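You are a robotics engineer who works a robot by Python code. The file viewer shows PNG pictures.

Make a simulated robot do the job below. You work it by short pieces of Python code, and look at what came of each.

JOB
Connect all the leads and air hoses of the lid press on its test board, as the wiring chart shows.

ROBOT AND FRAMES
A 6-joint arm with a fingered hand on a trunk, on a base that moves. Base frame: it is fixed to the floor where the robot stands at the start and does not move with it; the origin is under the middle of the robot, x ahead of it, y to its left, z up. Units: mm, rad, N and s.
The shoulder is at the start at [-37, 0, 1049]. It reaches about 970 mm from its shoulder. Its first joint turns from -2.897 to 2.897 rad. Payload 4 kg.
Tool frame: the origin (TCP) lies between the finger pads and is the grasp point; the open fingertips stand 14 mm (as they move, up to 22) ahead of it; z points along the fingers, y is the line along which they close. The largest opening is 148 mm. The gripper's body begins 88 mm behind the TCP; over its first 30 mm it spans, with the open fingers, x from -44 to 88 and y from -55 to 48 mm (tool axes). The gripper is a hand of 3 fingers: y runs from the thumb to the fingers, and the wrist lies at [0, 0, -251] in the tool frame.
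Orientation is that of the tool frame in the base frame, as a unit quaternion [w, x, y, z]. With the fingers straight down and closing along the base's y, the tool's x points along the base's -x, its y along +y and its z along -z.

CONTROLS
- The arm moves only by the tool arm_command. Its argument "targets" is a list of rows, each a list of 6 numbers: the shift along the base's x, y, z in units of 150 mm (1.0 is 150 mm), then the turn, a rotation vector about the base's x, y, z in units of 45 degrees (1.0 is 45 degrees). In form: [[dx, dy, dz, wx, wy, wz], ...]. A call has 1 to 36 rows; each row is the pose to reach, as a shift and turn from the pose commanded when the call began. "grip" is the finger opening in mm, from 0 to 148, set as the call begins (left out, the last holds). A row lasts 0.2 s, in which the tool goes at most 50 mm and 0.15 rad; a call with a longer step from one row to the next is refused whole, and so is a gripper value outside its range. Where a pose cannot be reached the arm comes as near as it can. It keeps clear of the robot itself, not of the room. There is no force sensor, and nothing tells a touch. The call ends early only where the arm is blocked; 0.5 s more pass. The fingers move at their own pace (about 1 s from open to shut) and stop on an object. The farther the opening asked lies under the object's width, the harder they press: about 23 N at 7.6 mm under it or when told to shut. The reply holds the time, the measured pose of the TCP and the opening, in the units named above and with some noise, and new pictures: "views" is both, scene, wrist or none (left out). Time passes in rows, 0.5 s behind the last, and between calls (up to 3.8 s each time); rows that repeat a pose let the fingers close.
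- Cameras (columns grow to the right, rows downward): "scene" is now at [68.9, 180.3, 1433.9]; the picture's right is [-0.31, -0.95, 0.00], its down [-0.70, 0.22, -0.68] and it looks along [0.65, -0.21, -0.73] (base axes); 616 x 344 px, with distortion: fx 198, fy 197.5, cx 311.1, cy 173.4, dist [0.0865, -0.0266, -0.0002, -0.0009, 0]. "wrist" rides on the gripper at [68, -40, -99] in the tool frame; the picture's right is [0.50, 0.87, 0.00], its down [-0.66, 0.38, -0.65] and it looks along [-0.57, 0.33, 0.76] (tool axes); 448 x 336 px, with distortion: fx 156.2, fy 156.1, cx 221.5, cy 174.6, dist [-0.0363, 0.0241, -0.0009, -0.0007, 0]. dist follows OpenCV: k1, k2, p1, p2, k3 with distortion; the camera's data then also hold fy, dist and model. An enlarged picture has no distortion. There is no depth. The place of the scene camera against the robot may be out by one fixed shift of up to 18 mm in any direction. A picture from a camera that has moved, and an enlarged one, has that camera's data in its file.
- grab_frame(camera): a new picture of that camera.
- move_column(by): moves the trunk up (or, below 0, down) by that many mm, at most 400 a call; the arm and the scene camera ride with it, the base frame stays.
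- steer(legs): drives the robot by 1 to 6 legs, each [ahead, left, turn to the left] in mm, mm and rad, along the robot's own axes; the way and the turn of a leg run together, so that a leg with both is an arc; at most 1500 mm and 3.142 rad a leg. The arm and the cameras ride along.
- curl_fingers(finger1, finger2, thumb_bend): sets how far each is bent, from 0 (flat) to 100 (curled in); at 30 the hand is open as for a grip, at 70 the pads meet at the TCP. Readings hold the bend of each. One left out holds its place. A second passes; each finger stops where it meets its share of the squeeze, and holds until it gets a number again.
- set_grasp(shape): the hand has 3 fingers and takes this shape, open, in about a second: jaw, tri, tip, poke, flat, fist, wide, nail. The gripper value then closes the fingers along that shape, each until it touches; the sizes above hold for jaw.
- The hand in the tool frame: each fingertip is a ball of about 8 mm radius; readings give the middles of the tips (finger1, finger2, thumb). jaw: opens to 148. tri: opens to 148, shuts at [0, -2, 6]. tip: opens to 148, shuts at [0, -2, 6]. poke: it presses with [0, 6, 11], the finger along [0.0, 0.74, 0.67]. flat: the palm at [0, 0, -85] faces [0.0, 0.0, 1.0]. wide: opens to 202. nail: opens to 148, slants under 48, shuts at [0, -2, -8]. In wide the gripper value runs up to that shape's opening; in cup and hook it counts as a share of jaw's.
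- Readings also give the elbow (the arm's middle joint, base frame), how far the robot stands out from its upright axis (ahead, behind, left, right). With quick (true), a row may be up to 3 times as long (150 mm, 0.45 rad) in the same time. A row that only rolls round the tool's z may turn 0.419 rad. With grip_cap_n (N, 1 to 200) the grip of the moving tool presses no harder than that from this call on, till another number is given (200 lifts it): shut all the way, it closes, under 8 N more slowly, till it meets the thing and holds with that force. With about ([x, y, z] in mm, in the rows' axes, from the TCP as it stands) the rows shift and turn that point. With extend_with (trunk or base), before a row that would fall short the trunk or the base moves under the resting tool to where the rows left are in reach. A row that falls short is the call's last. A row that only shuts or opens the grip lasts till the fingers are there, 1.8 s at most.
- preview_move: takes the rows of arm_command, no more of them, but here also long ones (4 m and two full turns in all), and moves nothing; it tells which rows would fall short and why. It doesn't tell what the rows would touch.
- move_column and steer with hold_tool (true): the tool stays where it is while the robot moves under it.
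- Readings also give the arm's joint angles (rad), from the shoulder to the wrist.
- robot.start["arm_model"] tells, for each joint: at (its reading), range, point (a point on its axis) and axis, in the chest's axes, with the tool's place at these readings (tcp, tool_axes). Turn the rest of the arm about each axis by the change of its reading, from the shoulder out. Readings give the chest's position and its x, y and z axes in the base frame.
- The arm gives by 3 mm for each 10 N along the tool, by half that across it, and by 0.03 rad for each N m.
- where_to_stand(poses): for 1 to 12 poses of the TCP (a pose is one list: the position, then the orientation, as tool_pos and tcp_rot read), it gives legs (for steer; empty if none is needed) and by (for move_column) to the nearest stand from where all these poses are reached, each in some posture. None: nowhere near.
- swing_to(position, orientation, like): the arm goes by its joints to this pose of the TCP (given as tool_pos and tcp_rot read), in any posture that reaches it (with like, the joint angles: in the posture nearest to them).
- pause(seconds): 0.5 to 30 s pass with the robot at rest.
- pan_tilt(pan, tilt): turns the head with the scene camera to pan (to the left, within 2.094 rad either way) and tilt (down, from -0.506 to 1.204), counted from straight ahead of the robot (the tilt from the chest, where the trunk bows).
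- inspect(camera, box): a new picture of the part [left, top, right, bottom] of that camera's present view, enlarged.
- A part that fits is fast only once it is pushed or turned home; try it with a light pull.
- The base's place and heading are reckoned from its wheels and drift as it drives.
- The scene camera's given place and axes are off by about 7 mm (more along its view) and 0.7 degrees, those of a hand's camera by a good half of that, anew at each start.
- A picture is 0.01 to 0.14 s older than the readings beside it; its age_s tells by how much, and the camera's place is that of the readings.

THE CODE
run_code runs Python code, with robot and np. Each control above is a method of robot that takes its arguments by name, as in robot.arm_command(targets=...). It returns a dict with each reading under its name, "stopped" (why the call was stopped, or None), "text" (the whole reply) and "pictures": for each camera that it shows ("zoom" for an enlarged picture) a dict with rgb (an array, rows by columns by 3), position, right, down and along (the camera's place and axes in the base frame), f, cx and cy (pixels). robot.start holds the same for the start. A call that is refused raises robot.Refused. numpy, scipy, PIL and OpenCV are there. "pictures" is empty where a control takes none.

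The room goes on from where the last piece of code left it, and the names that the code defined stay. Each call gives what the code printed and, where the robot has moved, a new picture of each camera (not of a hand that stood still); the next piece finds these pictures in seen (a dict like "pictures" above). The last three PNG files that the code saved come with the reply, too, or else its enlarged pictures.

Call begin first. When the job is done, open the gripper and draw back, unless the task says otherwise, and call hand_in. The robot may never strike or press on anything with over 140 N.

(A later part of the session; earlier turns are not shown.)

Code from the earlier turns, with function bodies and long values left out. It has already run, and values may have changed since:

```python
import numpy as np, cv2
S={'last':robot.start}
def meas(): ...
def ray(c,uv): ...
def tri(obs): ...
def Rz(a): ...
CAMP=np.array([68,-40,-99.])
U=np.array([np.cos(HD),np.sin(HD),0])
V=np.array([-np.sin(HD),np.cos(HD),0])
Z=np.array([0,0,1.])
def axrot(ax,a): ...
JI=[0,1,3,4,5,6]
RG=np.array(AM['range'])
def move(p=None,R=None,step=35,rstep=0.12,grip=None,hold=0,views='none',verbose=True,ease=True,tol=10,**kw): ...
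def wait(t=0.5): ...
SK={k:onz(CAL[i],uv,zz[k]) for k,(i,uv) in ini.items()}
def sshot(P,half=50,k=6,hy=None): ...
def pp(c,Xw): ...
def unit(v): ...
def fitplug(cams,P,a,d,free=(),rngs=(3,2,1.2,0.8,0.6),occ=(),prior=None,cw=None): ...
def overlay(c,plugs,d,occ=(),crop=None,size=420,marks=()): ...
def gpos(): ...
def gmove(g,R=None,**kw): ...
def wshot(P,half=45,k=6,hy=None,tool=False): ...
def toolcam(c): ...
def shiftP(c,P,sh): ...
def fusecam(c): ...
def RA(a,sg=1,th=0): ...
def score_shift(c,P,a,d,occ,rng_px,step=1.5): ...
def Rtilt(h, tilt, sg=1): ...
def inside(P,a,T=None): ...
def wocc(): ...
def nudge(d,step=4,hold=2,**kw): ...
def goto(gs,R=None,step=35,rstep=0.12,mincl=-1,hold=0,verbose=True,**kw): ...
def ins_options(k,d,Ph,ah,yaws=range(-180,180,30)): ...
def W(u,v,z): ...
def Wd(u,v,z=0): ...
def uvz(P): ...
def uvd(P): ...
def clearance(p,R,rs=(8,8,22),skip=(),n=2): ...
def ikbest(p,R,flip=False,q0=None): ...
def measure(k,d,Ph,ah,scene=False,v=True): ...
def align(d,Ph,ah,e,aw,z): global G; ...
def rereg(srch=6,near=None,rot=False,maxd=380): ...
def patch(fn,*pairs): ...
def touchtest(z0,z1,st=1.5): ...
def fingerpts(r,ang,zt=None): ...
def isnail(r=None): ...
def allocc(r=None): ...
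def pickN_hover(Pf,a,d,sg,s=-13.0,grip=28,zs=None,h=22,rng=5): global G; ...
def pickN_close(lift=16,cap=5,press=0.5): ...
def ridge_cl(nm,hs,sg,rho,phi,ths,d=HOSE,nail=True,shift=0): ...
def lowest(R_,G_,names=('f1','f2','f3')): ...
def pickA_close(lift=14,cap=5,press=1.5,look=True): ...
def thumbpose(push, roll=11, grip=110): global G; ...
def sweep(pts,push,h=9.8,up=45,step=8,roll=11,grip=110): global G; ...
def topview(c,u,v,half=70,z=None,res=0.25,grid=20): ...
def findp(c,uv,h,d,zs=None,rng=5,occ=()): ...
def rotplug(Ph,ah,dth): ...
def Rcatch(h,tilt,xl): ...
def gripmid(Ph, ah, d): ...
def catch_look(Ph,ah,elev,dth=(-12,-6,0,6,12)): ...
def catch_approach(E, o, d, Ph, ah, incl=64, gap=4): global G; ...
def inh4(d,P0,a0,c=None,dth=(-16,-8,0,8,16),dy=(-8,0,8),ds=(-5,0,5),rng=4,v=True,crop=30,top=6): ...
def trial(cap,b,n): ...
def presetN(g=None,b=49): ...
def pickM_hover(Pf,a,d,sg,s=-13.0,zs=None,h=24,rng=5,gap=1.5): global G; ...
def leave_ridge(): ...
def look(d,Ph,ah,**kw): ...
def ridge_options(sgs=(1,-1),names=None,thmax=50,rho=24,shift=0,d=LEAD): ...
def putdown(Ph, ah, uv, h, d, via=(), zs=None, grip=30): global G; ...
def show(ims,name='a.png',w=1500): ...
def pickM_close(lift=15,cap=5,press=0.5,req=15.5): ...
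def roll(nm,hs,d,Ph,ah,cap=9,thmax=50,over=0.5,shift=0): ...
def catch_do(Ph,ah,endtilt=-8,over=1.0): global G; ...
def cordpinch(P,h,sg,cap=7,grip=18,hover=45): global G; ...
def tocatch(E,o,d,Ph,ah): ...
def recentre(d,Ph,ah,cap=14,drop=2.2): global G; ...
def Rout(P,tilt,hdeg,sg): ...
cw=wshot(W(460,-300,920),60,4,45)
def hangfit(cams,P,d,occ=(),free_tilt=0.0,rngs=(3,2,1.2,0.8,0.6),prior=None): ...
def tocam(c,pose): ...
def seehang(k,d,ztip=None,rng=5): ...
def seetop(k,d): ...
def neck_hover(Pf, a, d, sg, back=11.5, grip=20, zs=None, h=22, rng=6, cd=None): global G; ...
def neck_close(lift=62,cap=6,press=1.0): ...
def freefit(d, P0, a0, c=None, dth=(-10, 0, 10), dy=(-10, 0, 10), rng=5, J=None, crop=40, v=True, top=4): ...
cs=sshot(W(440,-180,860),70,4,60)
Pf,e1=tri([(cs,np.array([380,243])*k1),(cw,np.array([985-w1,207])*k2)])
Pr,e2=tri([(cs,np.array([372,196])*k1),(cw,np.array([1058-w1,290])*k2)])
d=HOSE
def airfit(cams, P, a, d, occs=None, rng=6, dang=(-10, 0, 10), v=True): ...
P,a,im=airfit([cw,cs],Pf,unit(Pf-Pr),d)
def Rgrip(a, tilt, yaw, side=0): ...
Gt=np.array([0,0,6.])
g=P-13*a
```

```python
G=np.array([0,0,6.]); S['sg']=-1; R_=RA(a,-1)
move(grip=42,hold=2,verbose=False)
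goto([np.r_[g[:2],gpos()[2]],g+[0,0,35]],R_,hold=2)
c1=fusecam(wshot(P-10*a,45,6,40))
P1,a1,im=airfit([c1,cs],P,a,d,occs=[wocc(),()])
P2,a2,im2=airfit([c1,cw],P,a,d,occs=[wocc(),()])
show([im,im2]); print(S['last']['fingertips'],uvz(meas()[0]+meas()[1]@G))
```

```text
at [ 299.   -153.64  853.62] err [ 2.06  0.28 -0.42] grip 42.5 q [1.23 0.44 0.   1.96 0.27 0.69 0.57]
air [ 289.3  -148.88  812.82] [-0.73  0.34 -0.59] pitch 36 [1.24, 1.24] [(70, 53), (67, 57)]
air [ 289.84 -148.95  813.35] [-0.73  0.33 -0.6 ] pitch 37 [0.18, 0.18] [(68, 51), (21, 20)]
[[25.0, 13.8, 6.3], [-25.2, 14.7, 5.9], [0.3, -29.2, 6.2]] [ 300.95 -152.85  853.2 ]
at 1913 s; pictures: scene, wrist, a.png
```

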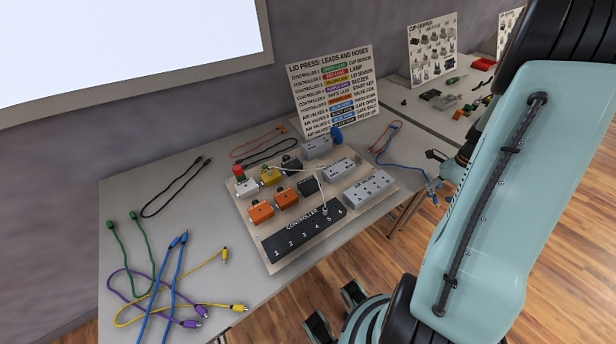

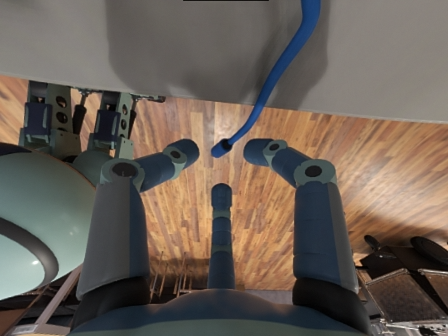

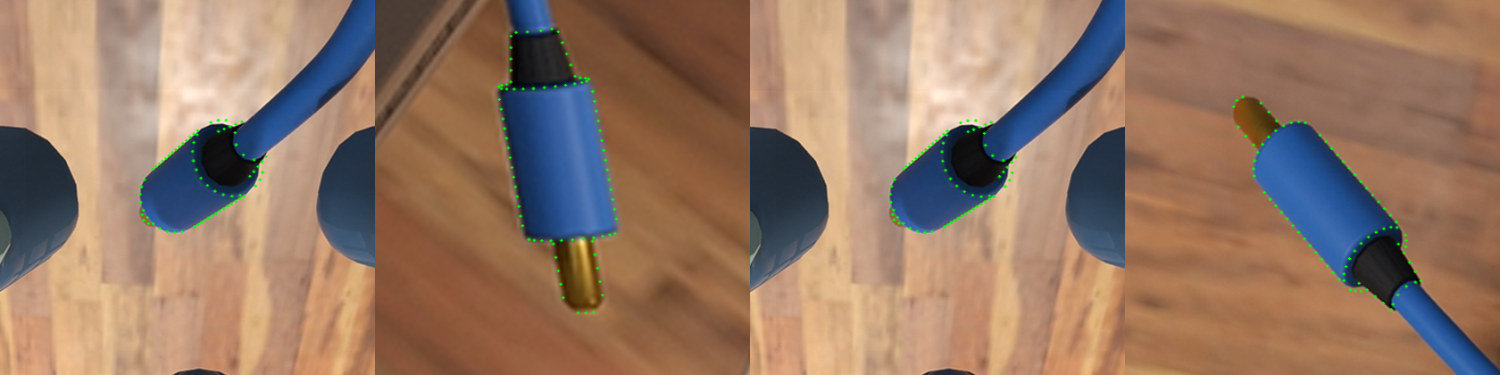

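```python
P,a=P2,a2; g=P-13*a; e=meas()[0]-S['p']
G=np.array([0,-8,6.]); gmove(g-e,step=8,hold=1)
c1=wshot(P-10*a,45,6,40)
G=np.array([0,-4,6.]); gmove(g-e,step=8,hold=0,verbose=False)
r=move(grip=0,grip_cap_n=6,hold=6); print(r['fingertips'])
pm,Rm=meas(); Ph,ah=Rm.T@(P-pm),Rm.T@a
Ph,ah,im=look(d,Ph,ah); show([c1['rgb'],im])
```

```text
at [ 247.8 -227.6  827.9] err [3.34 1.14 0.34] rerr [-0. -0.  0.] grip 42.5 t 1914.9
at [ 249.7 -225.6  828.2] err [2.69 0.06 0.64] rerr [-0. -0.  0.] grip 13.1 t 1918.5
[[12.4, 7.9, 6.0], [-7.5, 5.3, 3.5], [-0.4, -14.1, 5.6]]
P [-12.2  -5.8  22.4] a [-0.7  -0.15  0.7 ] th 45 s [-30.8 -18.3 -18.7] perp [  5.8 -10.   -3.5] D [10.7 13.  11.9] in [8.8 1.6 6.9] [(29, 23)] sc 5.1
   tips [[12.4, 7.9, 6.0], [-7.5, 5.3, 3.5], [-0.4, -14.1, 5.6]]
at 1919 s; pictures: scene, wrist, a.png
```

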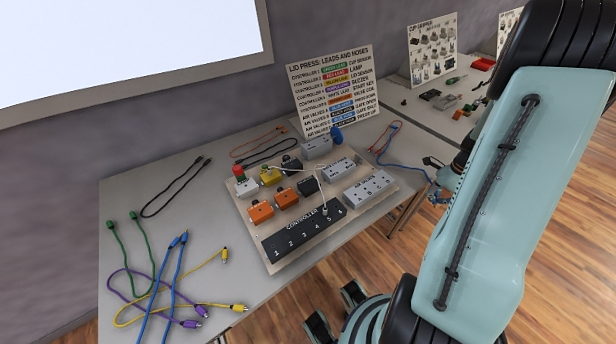

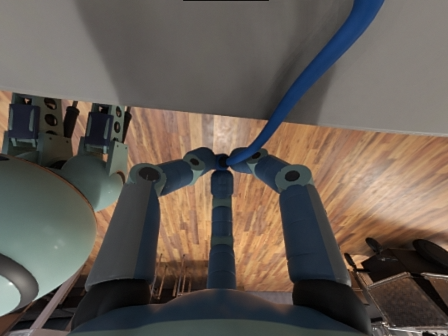

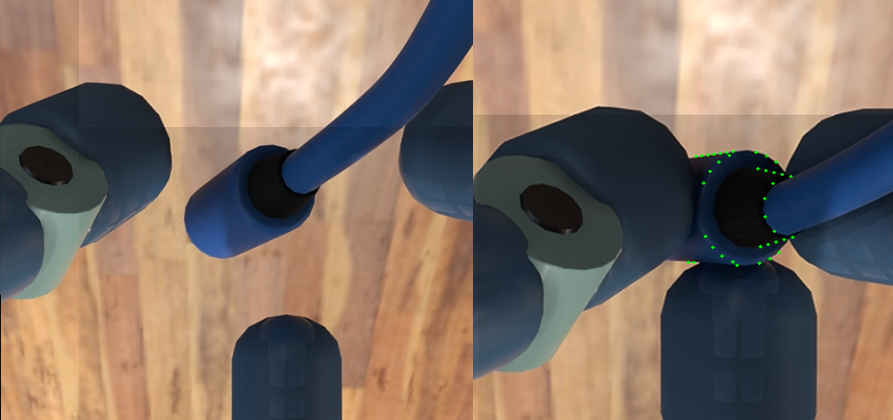

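```python
g0=gpos(); print(uvz(g0))
gmove(W(252,-148,815),step=10,verbose=False)
Rt_=axrot(np.cross(Z,unit(a*[1,1,0])),np.radians(12))@S['R']; g1=W(275,-150,782)
print(uvd(Rt_[:,2]),clearance(g1-Rt_@G,Rt_,(27,27,27)),ikbest(g1-Rt_@G,Rt_)[1:])
goto([g1],Rt_,step=10,hold=2)
cs1=sshot(W(400,-160,840),60,4,40)
pm,Rm=meas(); Ph,ah,im=look(d,Ph,ah)
show([cs1['rgb'],im])
```

```text
[ 297.37 -154.07  821.56]
[ 0.19 -0.09 -0.98] [(37.3, 'table', 'cam'), (83.3, 'board', 'cam')] (np.float64(1.0929726349239215e-15), np.float64(0.4424184644087097))
at [ 275. -150.  782.] err [2.45 1.92 0.83] grip 13.2 q [ 1.34  0.56  0.    2.13  0.92  0.43 -0.17]
P [-12.9  -5.7  23.2] a [-0.7  -0.16  0.69] th 45 s [-32.7 -19.3 -19.6] perp [  4.1 -10.2  -3.4] D [10.5 12.9 11.6] in [9.2 0.5 6.9] [(24, 17)] sc 4.9
   tips [[11.7, 9.2, 4.5], [-7.5, 5.3, 3.5], [-0.3, -13.5, 5.9]]
at 1923 s; pictures: scene, wrist, a.png
```

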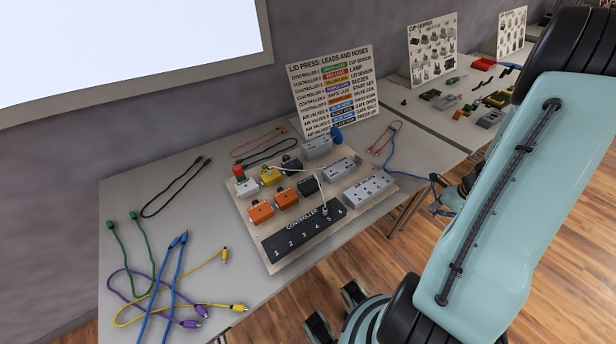

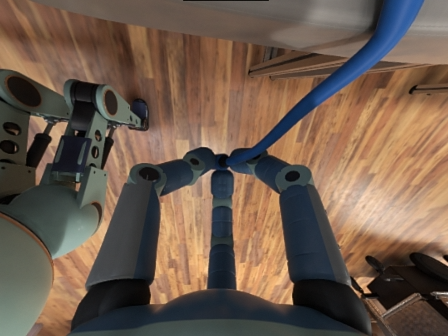

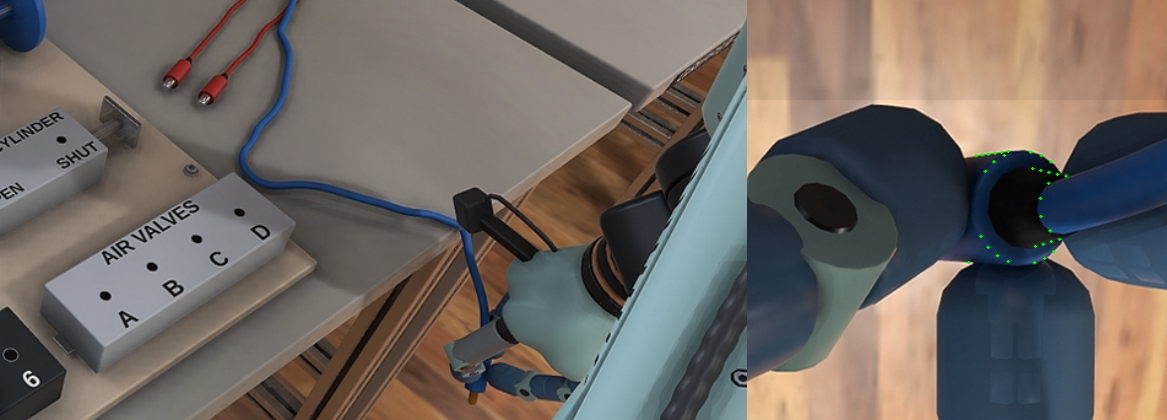

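```python
pm,Rm=meas(); P=pm+Rm@Ph; a=Rm@ah; print(uvz(P),uvd(a))
r=move(grip=50,grip_cap_n=200,hold=3)
c1=fusecam(wshot(P-10*a,50,6,45)); cs1=sshot(P-15*a,40,6,30)
show([c1['rgb'],cs1['rgb']])
```

```text
[ 269.38 -142.26  763.27] [-0.42  0.37 -0.83]
at [ 228.  -213.3  788.9] err [2.55 1.92 1.03] rerr [-0.  0.  0.] grip 49.7 t 1924.8
at 1925 s; pictures: scene, wrist, a.png
```

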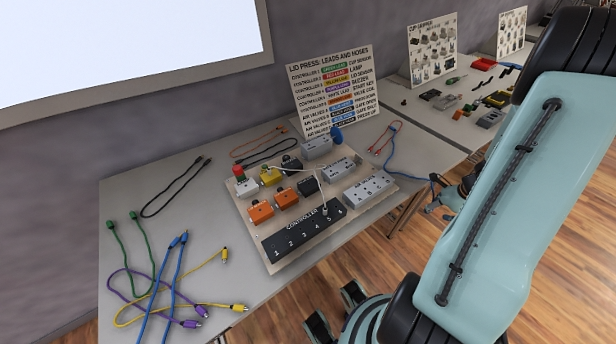

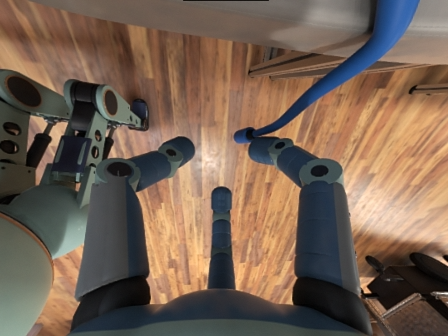

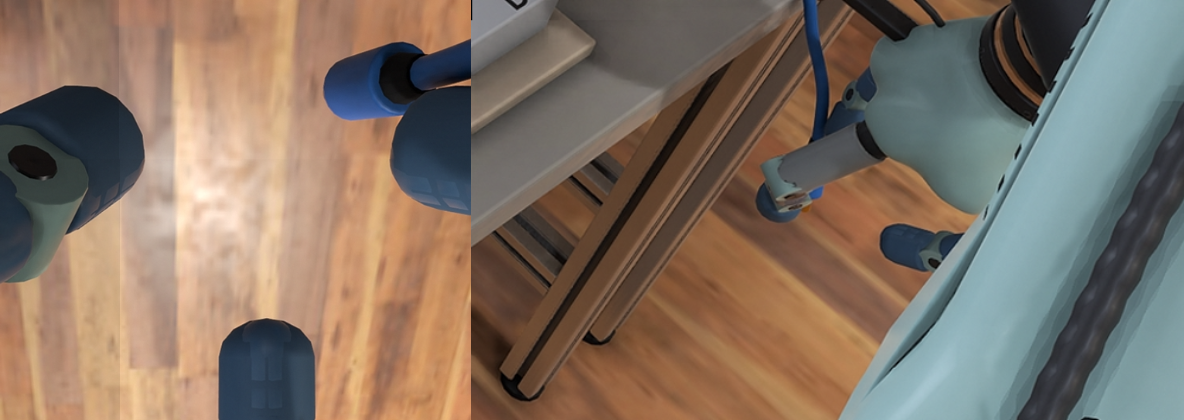

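```python
G=np.array([0,0,6.])
gmove(W(268,-158,800),step=10,verbose=False)
gmove(W(262,-158,825),step=15,hold=2,verbose=False)
Pg=W(297,-142,765)
c1=fusecam(wshot(Pg,36,6,30)); o1=wocc()
R2=Rz(np.radians(-80))@RA(a,-1)
print(uvd(R2@unit(CAMP*[1,1,0])),clearance(W(262,-158,835)-R2@G,R2,(33,33,33)))
goto([W(262,-158,835)],R2,hold=2)
c2=fusecam(wshot(Pg,36,6,30)); o2=wocc()
cs1=sshot(Pg,40,6,30)
show([c1['rgb'],c2['rgb'],cs1['rgb']])
```

```text
[-0.01 -1.    0.  ] [(40.5, 'table', 'f3'), (125.1, 'board', 'f2')]
at [ 262. -158.  835.] err [ 2.15 -0.16  1.  ] grip 49.7 q [1.29 0.47 0.   2.   0.28 0.64 2.16]
at 1932 s; pictures: scene, wrist, a.png
```

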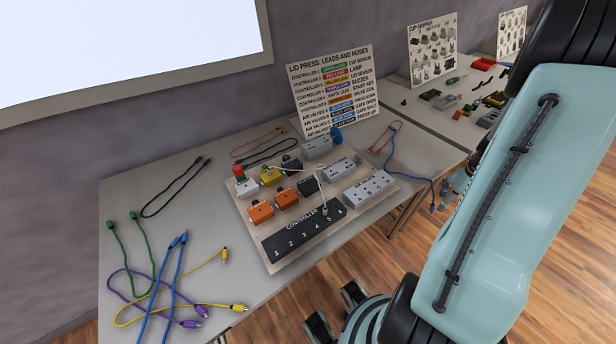

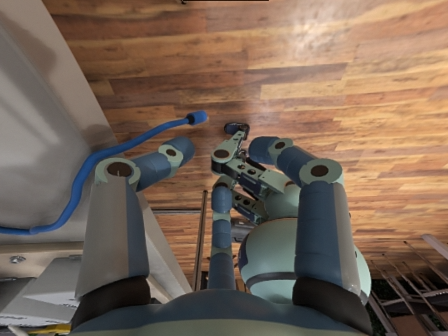

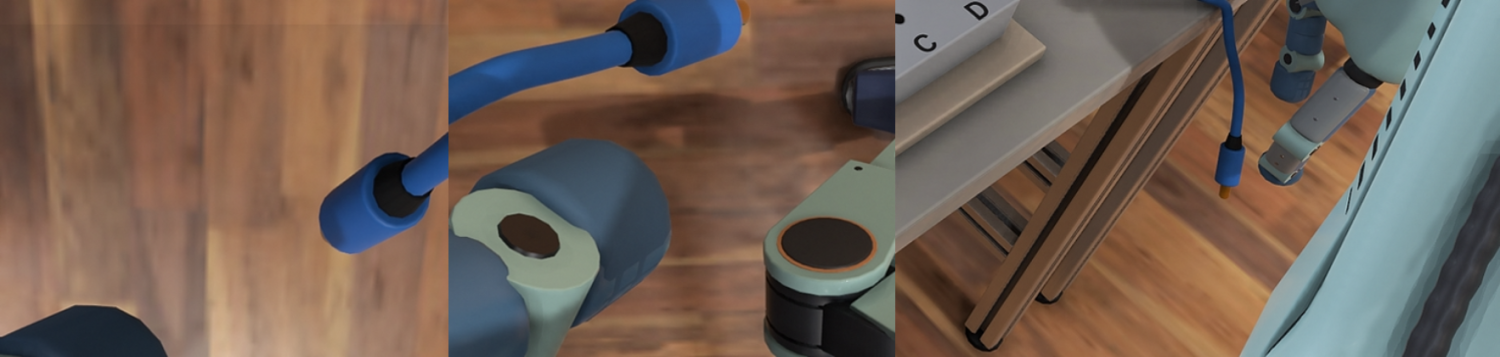

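```python
def cmask(c,col):
    h=cv2.cvtColor(cv2.GaussianBlur(c['rgb'],(0,0),1.0),cv2.COLOR_RGB2HSV).astype(int); H,S_,V_=h[...,0]*2,h[...,1],h[...,2]
    m={'blue':(H>200)&(H<240)&(S_>135)&(V_>35),'green':(H>95)&(H<165)&(S_>110)&(V_>25),'purple':(H>255)&(H<300)&(S_>95)&(V_>30),'yellow':(H>40)&(H<62)&(S_>170)&(V_>50),
       'red':((H>345)|(H<7))&(S_>160)&(V_>40),'orange':(H>12)&(H<32)&(S_>200)&(V_>60),'black':(V_<52)&(S_<90)}[col]
    return cv2.morphologyEx(m.astype(np.uint8),cv2.MORPH_CLOSE,np.ones((5,5),np.uint8))
def blob(c,Pg,col,occ=()):
    m=cmask(c,col)
    for o,r_ in occ:
        z=(o-c['position'])@c['along']
        if z>10: q=pp(c,o)[0]; cv2.circle(m,(int(q[0]),int(q[1])),int(r_*0.9*c['f']/z),0,-1)
    m[0]=m[-1]=0; m[:,0]=m[:,-1]=0
    D=cv2.distanceTransform(m,cv2.DIST_L2,5); sc=c['f']/np.linalg.norm(Pg-c['position']); q=pp(c,Pg)[0]; yy,xx=np.mgrid[:m.shape[0],:m.shape[1]]
    w=D/sc-np.hypot(xx-q[0],yy-q[1])/sc*0.02; j=np.unravel_index(w.argmax(),w.shape); sel=(D>0.8*D[j])&(np.hypot(xx-j[1],yy-j[0])<16*sc)
    return np.array([xx[sel].mean(),yy[sel].mean()]),D[j]/sc
def airfind(cams,occs,Pg,col,d,a0=-Z,cone=75,v=True):
    B=[blob(c,Pg,col,o) for c,o in zip(cams,occs)]; M,e=tri([(c,b[0]) for c,b in zip(cams,B)])
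    if v: print('blobs',[round(float(b[1]),1) for b in B],uvz(M),e)
    Ms=[]
    for c,b in zip(cams,B): o,dr=ray(c,b[0]); Ms.append(o+dr*((M-o)@dr))
    n=260; i=np.arange(n)+0.5; ph=np.arccos(1-2*i/n); th=np.pi*(1+5**0.5)*i; A=np.c_[np.sin(ph)*np.cos(th),np.sin(ph)*np.sin(th),np.cos(ph)]; A=A[A@a0>np.cos(np.radians(cone))]; sc_=[]
    for a in A: sc_.append(sum(score_shift(c,M_+13*a,a,d,o,2.5*c['f']/np.linalg.norm(M-c['position']),max(1,0.6*c['f']/np.linalg.norm(M-c['position'])))[0] for c,o,M_ in zip(cams,occs,Ms)))
    a=A[int(np.argmax(sc_))]
    return airfit(cams,M+13*a,a,d,occs=occs,rng=4,dang=(-6,0,6),v=v)
import time
t0=time.time(); P,a,im=airfind([c1,c2,cs1],[o1,o2,()],Pg,'blue',d); print(time.time()-t0); show([im])
g=P-16*a
for tilt in (0,10,20):
  for yaw in (0,120,-120):
    R_=Rgrip(a,tilt,yaw); p=g-R_@Gt; q,e,m=ikbest(p,R_)
    print(tilt,yaw,'th %.0f'%np.degrees(np.arcsin(a@R_[:,2])),'ok' if e<2e-3 else 'NO','m %.2f'%m,q.round(2),clearance(p,R_,(26,26,26),n=1),clearance(p,R_,(14,14,14),n=1))
```

```text
blobs [5.7, 6.4, 8.1] [ 290.7  -168.99  756.12] [1.91, 2.0, 3.09]
air [ 287.7  -169.12  746.52] [-0.39  0.18 -0.9 ] pitch 64 [0.91, 0.88, 1.64] [(70, 50), (30, 25), (60, 39)]
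5.467217206954956
0 0 th 64 ok m 0.65 [ 1.22  0.66  0.    1.91  0.34  0.53 -1.08] [(2.3, 'table', 'f1')] [(9.1, 'table', 'f1')]
0 120 th 64 ok m 0.65 [1.22 0.66 0.   1.92 0.34 0.53 1.02] [(1.0, 'table', 'cam')] [(1.0, 'table', 'cam')]
0 -120 th 64 ok m -0.11 [1.22 0.66 0.   1.91 0.34 0.53 3.11] [(2.3, 'table', 'f2')] [(9.1, 'table', 'f2')]
10 0 th 74 ok m 0.77 [ 1.16  0.71  0.    1.79  0.08  0.7  -0.79] [(-5.1, 'table', 'f1')] [(-0.0, 'table', 'body')]
10 120 th 74 ok m 0.77 [1.16 0.71 0.   1.79 0.08 0.7  1.31] [(-15.5, 'table', 'cam')] [(-15.5, 'table', 'cam')]
10 -120 th 74 ok m 0.12 [ 1.16  0.71  0.    1.79  0.08  0.7  -2.88] [(-5.1, 'table', 'f2')] [(-0.0, 'table', 'body')]
20 0 th 84 ok m 0.91 [ 1.1   0.78  0.    1.66 -0.07  0.9  -0.63] [(-11.8, 'table', 'body')] [(-11.8, 'table', 'body')]
20 120 th 84 ok m 0.91 [ 1.1   0.78  0.    1.66 -0.07  0.9   1.46] [(-21.0, 'table', 'cam')] [(-21.0, 'table', 'cam')]
20 -120 th 84 ok m 0.28 [ 1.1   0.78  0.    1.66 -0.07  0.9  -2.72] [(-11.8, 'table', 'body')] [(-11.8, 'table', 'body')]
at 1932 s; pictures: a.png
```

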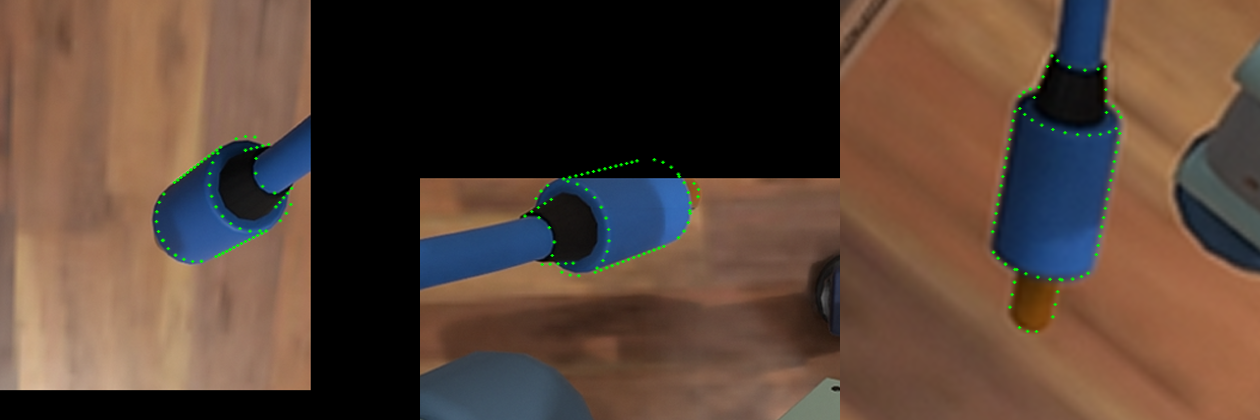

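```python
best=None
for yaw in (-25,-18,-12,-6,0,6,12,18,25):
    R_=Rgrip(a,3,yaw); cl=clearance(g-R_@Gt,R_,(24,24,24),n=1); print(yaw,uvd(R_[:,1]).round(2),cl)
Rg=Rgrip(a,3,-15) if (Rgrip(a,3,-15)[:,1]@U)>(Rgrip(a,3,15)[:,1]@U) else Rgrip(a,3,15)
move(grip=40,hold=2,verbose=False)
goto([W(240,-165,845)],Rg,verbose=False)
goto([g-Rg[:,1]*45+[0,0,20],g-Rg[:,1]*32],Rg,step=15,hold=2)
c3=fusecam(wshot(P-12*a,42,6,40)); o3=wocc()
P1,a1,im=airfit([c3,c1,cs1],P,a,d,occs=[o3,o1,()]); show([im])
```

```text
-25 [ 1.    0.   -0.05] [(18.5, 'table', 'f1')]
-18 [ 0.99 -0.12 -0.05] [(12.9, 'table', 'f1')]
-12 [ 0.97 -0.22 -0.05] [(8.5, 'table', 'f1')]
-6 [ 0.94 -0.33 -0.05] [(4.5, 'table', 'f1')]
0 [ 0.9  -0.42 -0.05] [(1.0, 'table', 'f1')]
6 [ 0.86 -0.51 -0.05] [(-2.0, 'table', 'f1')]
12 [ 0.8  -0.6  -0.05] [(-4.5, 'table', 'f1')]
18 [ 0.73 -0.68 -0.05] [(-6.5, 'table', 'f1')]
25 [ 0.64 -0.77 -0.05] [(-8.1, 'table', 'f1')]
at [ 262.48 -166.48  762.58] err [ 3.71 -0.83  0.83] grip 40.3 q [ 1.25  0.66  0.    1.93  0.26  0.55 -1.31]
air [ 288.17 -167.92  745.96] [-0.41  0.21 -0.89] pitch 63 [0.39, 1.24, 1.45] [(65, 48), (67, 61), (29, 20)]
at 1943 s; pictures: scene, wrist, a.png
```

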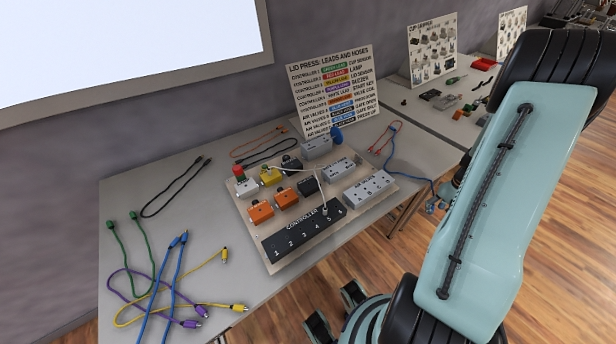

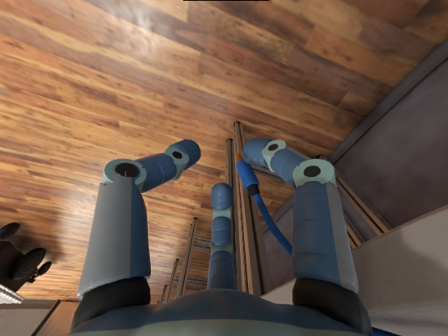

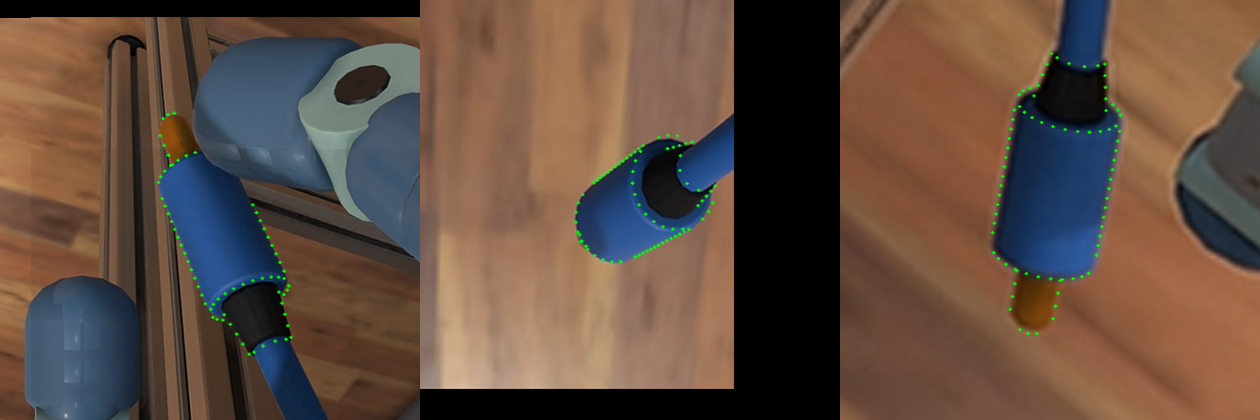

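```python
def bestgrip(P,a,s=-16,mincl=4,r=24,yaw=0):
    g=P+s*a; au=uvd(a); bu=np.degrees(np.arcsin(-au[0])); best=None
    for t in np.r_[np.arange(bu,-15,-2.0)]:
        z=Wd(-np.sin(np.radians(t)),0,0)+V*au[1]; z=z-Z*np.sqrt(1-z@z); y=unit(U-z*(z@U)); R_=axrot(z,np.radians(yaw))@np.array([np.cross(y,z),y,z]).T
        cl=clearance(g-R_@Gt,R_,(r,r,r),n=1)[0]
        if cl[0]>=mincl: break
    q,e,m=ikbest(g-R_@Gt,R_); print('grip tilt %.0f th %.0f'%(t,np.degrees(np.arcsin(min(1,a@z)))),cl,'ik %.3f %.2f'%(e,m)); return g,R_
P,a=P1,a1; g,Rg=bestgrip(P,a,s=-16.5,r=26)
G=Gt.copy(); e=meas()[0]-S['p']
gmove(g-e-Rg[:,1]*25,Rg,step=10,verbose=False)
gmove(g-e,step=8,hold=2)
pm,Rm=meas(); Ph,ah=Rm.T@(P-pm),Rm.T@a
c4=fusecam(wshot(P-12*a,42,6,40)); P1,a1,im=airfit([c4,c3,c1],P,a,d,occs=[wocc(),o3,o1]); print(Rm.T@(P1-16.5*a1-pm),Rm.T@a1); show([im])
```

```text
grip tilt 8 th 74 (5.2, 'table', 'body') ik 0.000 0.89
at [ 242.5 -240.3  766.7] err [ 3.03 -1.1   1.06] rerr [ 0.   -0.01 -0.01] grip 40.4 t 1946.6
air [ 282.12 -168.85  745.11] [-0.44  0.25 -0.86] pitch 60 [3.58, 2.42, 1.28] [(58, 28), (74, 59), (65, 48)]
[-1.51 -4.76  7.85] [ 0.06 -0.32  0.95]
at 1950 s; pictures: scene, wrist, a.png
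```

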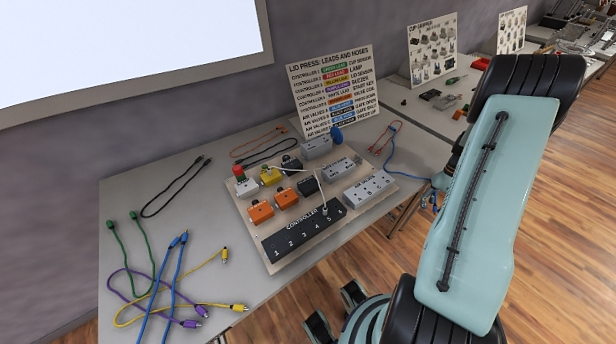

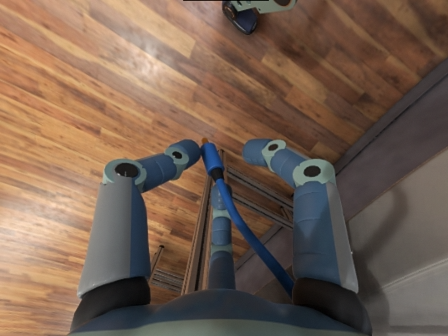

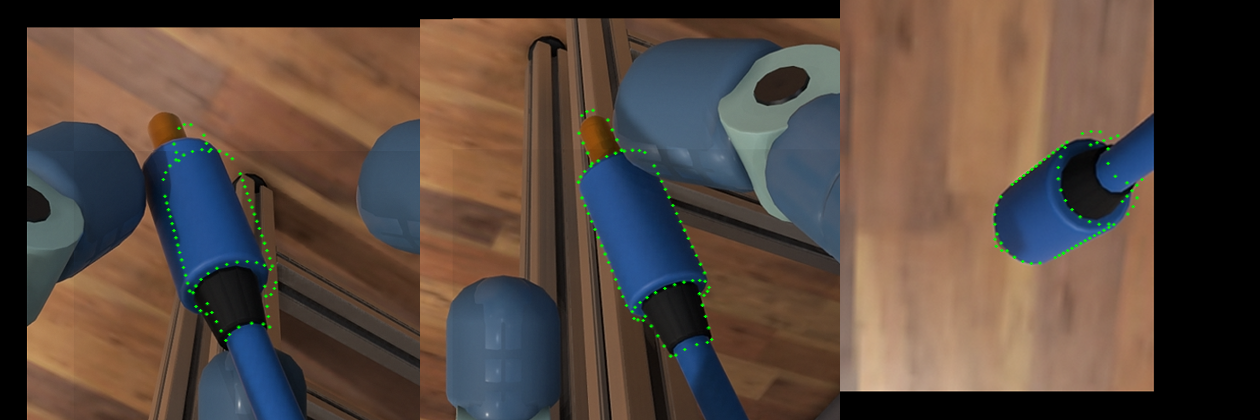

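```python
def onefit(d,Ph,ah,col=None,rng=9,dang=(-14,-7,0,7,14),c=None,v=True,wz=0.1):
    # plug between open fingers, one wrist view, tool frame
    c=c or wshot(Ph-12*ah,42,6,40,tool=True); ct=toolcam(c); occ=allocc(); sc=ct['f']/np.linalg.norm(Ph-ct['position']); vr=unit(Ph-ct['position']); b1=unit(np.cross(ah,vr)); b2=np.cross(ah,b1); cands=[]
    for t in dang:
        for t2 in (-10,0,10):
            a_=unit(ah+np.tan(np.radians(t))*b1+np.tan(np.radians(t2))*b2); P_=Ph-13*ah+13*a_; v_,sh=score_shift(ct,P_,a_,d,occ,rng*sc,3); cands.append((v_,shiftP(ct,P_,sh),a_))
    cands.sort(key=lambda x:-x[0]); best=None
    for v_,P0,a0 in cands[:4]:
        P_,a_,_,info=fitplug([ct],P0,a0,d,occ=occ,prior=lambda P_,a_:[((P_-P0)@vr)*wz],rngs=(2,1.5,1,0.7)); v_,_=score_shift(ct,P_,a_,d,occ,0)
        if best is None or v_>best[0]: best=(v_,P_,a_,info)
    v_,P_,a_,info=best; s=(6-P_[2])/a_[2]
    if v: print('one',P_.round(1),a_.round(2),'th %.0f'%np.degrees(np.arcsin(a_[2])),'at tips: s %.1f'%s,(P_+s*a_)[:2].round(1),info,'sc %.1f'%v_)
    return P_,a_,overlay(ct,[(P_,a_)],d,occ,crop=34)
Ph,ah=Rm.T@(P1-pm),Rm.T@a1
Ph,ah,im=onefit(d,Ph,ah); wait(1); Ph,ah,im2=onefit(d,Ph,ah); show([im,im2])
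```

```text
one [  3.9 -15.5  16.3] [ 0.08 -0.4   0.91] th 66 at tips: s -11.3 [  2.9 -11. ] [(64, 51)] sc 6.4
one [  3.3 -15.5  17.1] [ 0.05 -0.37  0.93] th 68 at tips: s -12.0 [  2.6 -11. ] [(71, 63)] sc 7.6
at 1963 s; pictures: scene, wrist, a.png
```

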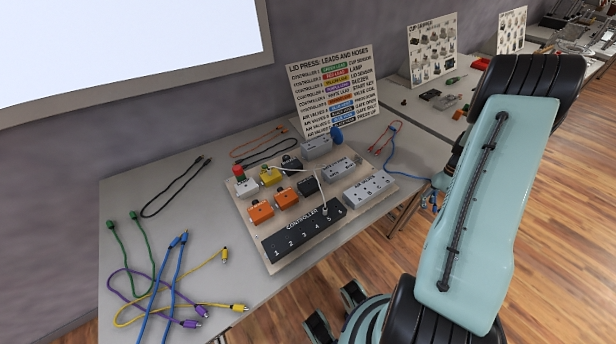

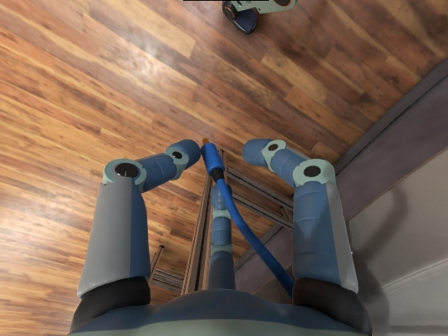

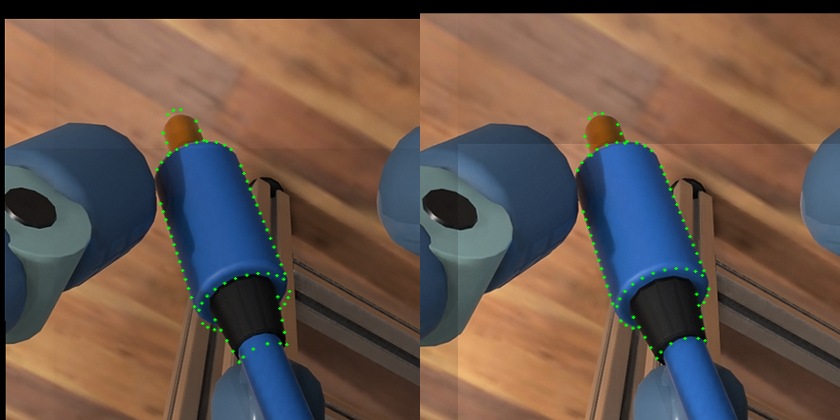

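```python
r=move(grip=0,grip_cap_n=6,hold=7); print(r['fingertips'])
Ph=np.array([0,-3,22.]); ah=unit(np.array([0,-0.2,1]))
Ph,ah,im=onefit(d,Ph,ah,rng=5); print(inside(Ph,ah)); show([im])
```

```text
at [ 242.5 -240.2  766.7] err [ 3.03 -1.    1.06] rerr [ 0.   -0.01 -0.01] grip 6.6 t 1967.2
[[13.0, 9.2, 6.9], [-8.4, 5.2, 5.2], [0.1, -10.7, 5.7]]
one [ 1.9 -1.  23.7] [ 0.03 -0.18  0.98] th 79 at tips: s -18.0 [1.2 2.2] [(45, 39)] sc 5.3
[4.61 5.98 7.13]
at 1967 s; pictures: scene, wrist, a.png
```

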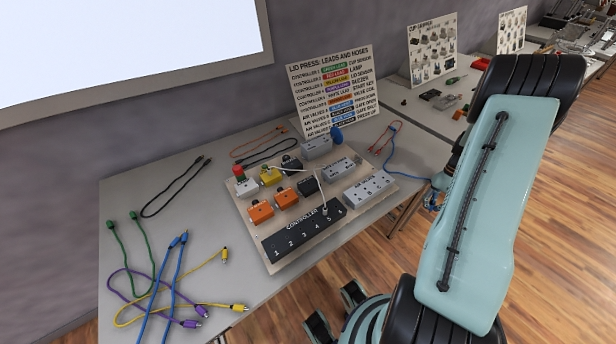

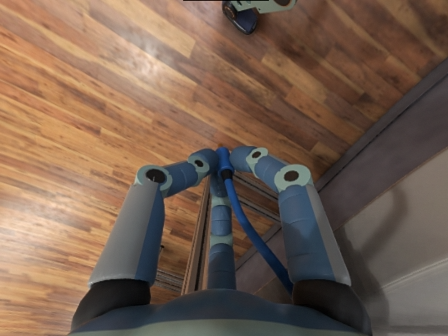

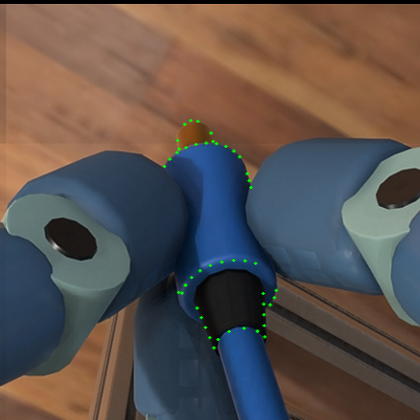

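```python
r=move(grip=0,grip_cap_n=200,hold=4,verbose=False); print(r['fingertips'])
nudge(-U*20+[0,0,25],step=10)
Ph,ah,im=onefit(d,Ph,ah,rng=4,dang=(-7,0,7)); print(inside(Ph,ah),S['last']['fingertips']); show([im])
Ri=ins_options('C',d,Ph,ah)
```

```text
[[13.4, 8.5, 6.1], [-6.5, 4.1, 4.6], [-0.7, -10.6, 4.9]]
one [ 1.7 -0.2 24.3] [ 0.09 -0.17  0.98] th 79 at tips: s -18.6 [-0.  3.] [(33, 27)] sc 3.7
[2.22 7.53 5.59] [[13.4, 8.5, 6.1], [-6.5, 4.1, 4.6], [-0.7, -10.6, 4.9]]
-180 margin 0.60 0.64 j [1.97 0.08 1.   2.36] dj7 3.7 [(43.7, 'board', 'f3'), (56.1, 'table', 'f3')] thumb dir [1. 0.]
-150 margin 0.56 0.64 j [ 2.01 -0.03  0.94  1.97] dj7 3.3 [(43.7, 'board', 'f3'), (56.1, 'table', 'f3')] thumb dir [0.8 0.5]
-120 margin 0.48 0.57 j [ 2.08 -0.11  0.84  1.55] dj7 2.9 [(43.7, 'board', 'f3'), (56.1, 'table', 'f3')] thumb dir [0.5 0.9]
-90 margin 0.40 0.49 j [ 2.17 -0.15  0.71  1.07] dj7 2.4 [(43.7, 'board', 'f3'), (56.1, 'table', 'f3')] thumb dir [-0.  1.]
-60 margin 0.32 0.41 j [ 2.25 -0.09  0.59  0.48] dj7 1.8 [(43.7, 'board', 'f3'), (56.1, 'table', 'f3')] thumb dir [-0.5  0.8]
-30 margin 0.27 0.36 j [ 2.3   0.12  0.51 -0.28] dj7 1.1 [(43.7, 'board', 'f3'), (56.1, 'table', 'f3')] thumb dir [-0.9  0.5]
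0 margin 0.27 0.36 j [ 2.3   0.37  0.54 -1.09] dj7 0.3 [(43.7, 'board', 'f3'), (56.1, 'table', 'f3')] thumb dir [-1. -0.]
30 margin 0.32 0.41 j [ 2.25  0.49  0.64 -1.77] dj7 -0.4 [(43.7, 'board', 'f3'), (56.1, 'table', 'f3')] thumb dir [-0.8 -0.5]
60 margin 0.39 0.48 j [ 2.17  0.49  0.77 -2.3 ] dj7 -0.9 [(43.7, 'board', 'f3'), (56.1, 'table', 'f3')] thumb dir [-0.5 -0.9]
90 margin 0.26 0.33 j [ 2.08  0.41  0.89 -2.74] dj7 -1.4 [(43.7, 'board', 'f3'), (56.1, 'table', 'f3')] thumb dir [ 0. -1.]
150 margin 0.25 0.23 j [1.97 0.2  1.01 2.75] dj7 4.1 [(43.7, 'board', 'f3'), (56.1, 'table', 'f3')] thumb dir [ 0.9 -0.5]
at 1974 s; pictures: scene, wrist, a.png
```

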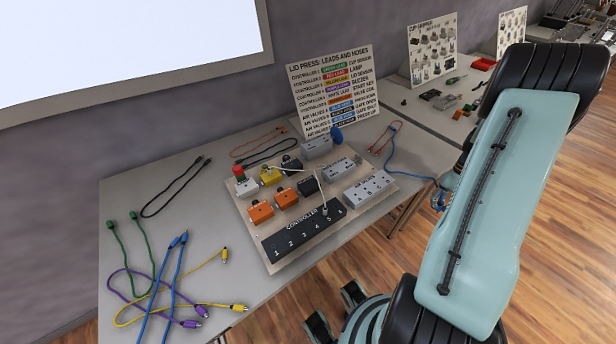

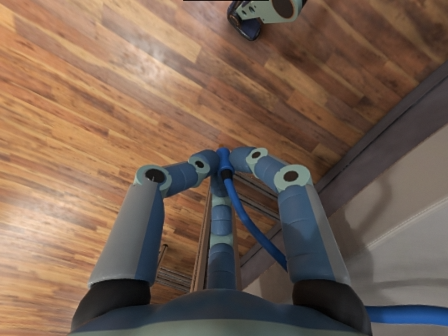

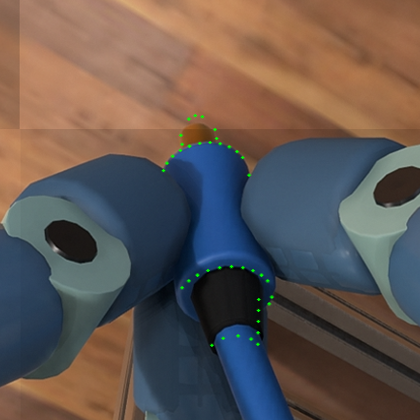

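```python
Ph=Ph-unit(Ph-CAMP)*3
G=Ph+d['Lp']*ah; R_=Rz(np.radians(-30))@Ri; u0,v0,z0=uvz(gpos())
goto([W(u0-5,v0,z0+40),W(u0-5,v0+10,900)],Ri,step=18,verbose=False); print(S['last']['fingertips'])
goto([W(330,-60,935),SK['C']+[0,0,30],SK['C']+[0,0,9]],R_,step=18,hold=2); print(S['last']['fingertips'])
Ph,ah,e,aw,im=measure('C',d,Ph,ah,scene=True); show([im]); print(Ph,ah)
```

```text
[[12.2, 7.6, 5.9], [-7.4, 4.9, 6.1], [-0.4, -9.8, 5.7]]
at [438.81  25.47 908.53] err [3.08 0.66 0.01] grip 7.0 q [ 0.7  -0.02  0.    2.27  0.12  0.57 -0.28]
[[12.2, 7.6, 5.9], [-7.4, 4.9, 6.1], [-0.4, -9.8, 5.7]]
wide ['C', 'B', 'A', 'shut', 'open'] [1.06 2.02 0.88] max res 0.36
   reg ['C', array([ 0.1, -0. ,  0. ])] ['C', 'B', 'A', array([ 0.3, -0.3, -0.3])] | TIP [ 4.97  4.14 10.64] axis [ 0.   -0.01 -1.  ] [(34, 24), (39, 25)] vs hand [0.1  0.75 1.1 ] give [3.08 0.66 0.01]
[ 3.64 -1.1  20.55] [ 0.08 -0.17  0.98]
at 1982 s; pictures: scene, wrist, a.png
```

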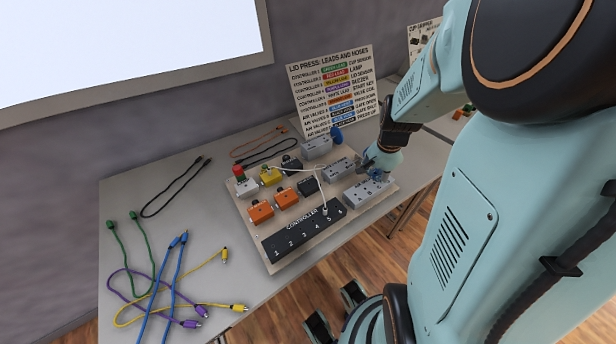

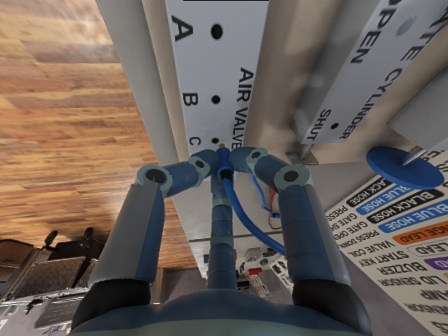

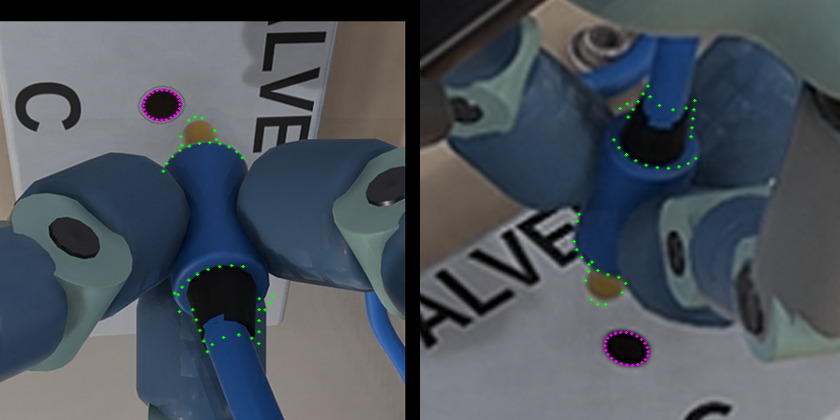

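```python
align(d,Ph,ah,e,aw,3.5)
Ph,ah,e,aw,im=measure('C',d,Ph,ah,scene=True); Ph,ah,e,aw,im2=measure('C',d,Ph,ah,scene=True); show([im2]); print(Ph,ah,S['last']['fingertips'])
```

```text
wide ['C', 'B', 'A', 'shut'] [1.37 1.61 0.36] max res 0.31
   reg ['C', array([ 0.1, -0. ,  0. ])] ['C', 'B', 'A', array([ 0.3, -0.4, -0.3])] | TIP [-0.98 -1.13  4.37] axis [ 0.   -0.01 -1.  ] [(36, 28), (39, 26)] vs hand [0.   0.26 0.45] give [2.43 0.36 0.64]
wide ['C', 'B', 'A', 'shut'] [1.37 1.61 0.36] max res 0.31
   reg ['C', array([ 0.1, -0. ,  0. ])] ['C', 'B', 'A', array([ 0.3, -0.4, -0.3])] | TIP [-0.99 -1.12  4.4 ] axis [ 0.   -0.01 -1.  ] [(37, 28), (39, 23)] vs hand [-0.01  0.02  0.03] give [2.43 0.36 0.64]
[ 3.83 -1.15 20.03] [ 0.08 -0.16  0.98] [[12.2, 7.6, 5.9], [-7.4, 4.9, 6.1], [-0.4, -9.8, 5.7]]
at 1984 s; pictures: scene, wrist, a.png
```

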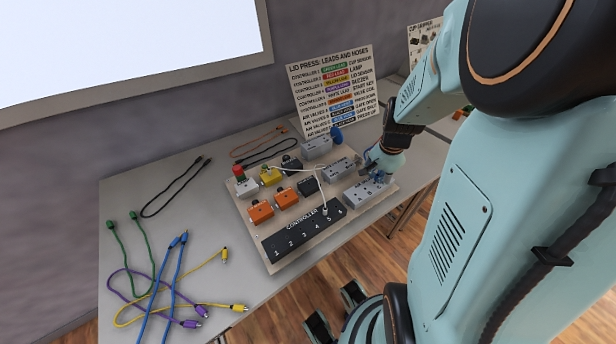

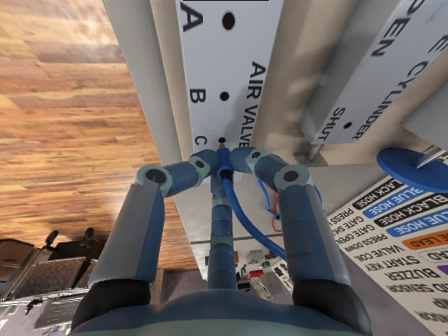

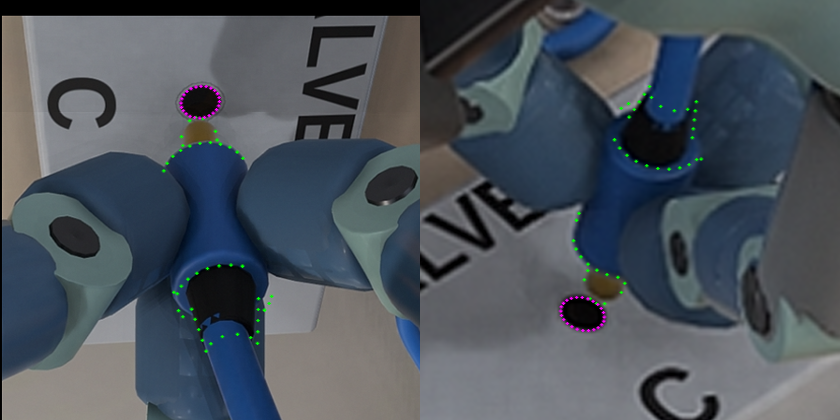

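```python
align(d,Ph,ah,e,aw,1.5)
Ph,ah,e,aw,im=measure('C',d,Ph,ah,scene=True)
gmove(gpos()-e*[1,1,0],step=3,hold=2,verbose=False)
e0=meas()[0]-S['p']; z0=meas()[0][2]-e[2]
def pushin(n,step=2.0,maxgive=9):
    for i in range(n):
        r=nudge([0,0,-step],hold=1); gv=meas()[0]-S['p']-e0
        print('depth %.1f'%(z0-meas()[0][2]),'give',uvd(gv).round(1),r['fingertips'])
        if gv[2]>maxgive: break
pushin(5,maxgive=3)
Ph2,ah2,e2,aw2,im2=measure('C',d,Ph,ah,scene=True); show([im,im2])
```

```text
wide ['B', 'A', 'shut'] [ 0.77  1.39 -0.33] max res 0.38
   reg [] ['B', 'A', array([ 0.3, -0.2,  0.4])] | TIP [0.6  0.38 1.64] axis [-0.01 -0.01 -1.  ] [(33, 30), (40, 15)] vs hand [-0.17  0.09  0.29] give [3.18 0.59 1.85]
depth 3.1 give [-1.7  0.6 -2.7] [[12.2, 7.6, 5.9], [-7.4, 4.9, 6.1], [-0.4, -9.8, 5.7]]
depth 3.0 give [-0.4  0.2 -0.6] [[12.2, 7.6, 5.9], [-7.4, 4.9, 6.1], [0.1, -10.1, 5.9]]
depth 3.8 give [-1.4  0.5  0.6] [[12.2, 7.6, 5.9], [-7.2, 4.3, 5.3], [0.7, -10.1, 5.4]]
depth 5.2 give [-0.7  1.2  1.2] [[12.2, 7.6, 5.9], [-7.2, 4.3, 5.3], [0.7, -10.1, 5.4]]
depth 8.2 give [-2.3  0.8  0.2] [[12.2, 7.6, 5.9], [-7.2, 4.3, 5.3], [0.7, -10.1, 5.4]]
wide ['B', 'A', 'shut'] [1.42 1.51 0.85] max res 0.38
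   reg [] ['B', 'A', array([ 0.2, -0.2,  0.4])] | TIP [-0.49  0.48 -6.29] axis [ 0.01  0.   -1.  ] [(28, 22), (37, 18)] vs hand [0.37 0.15 0.57] give [1.76 1.31 1.15]
at 1995 s; pictures: scene, wrist, a.png
```

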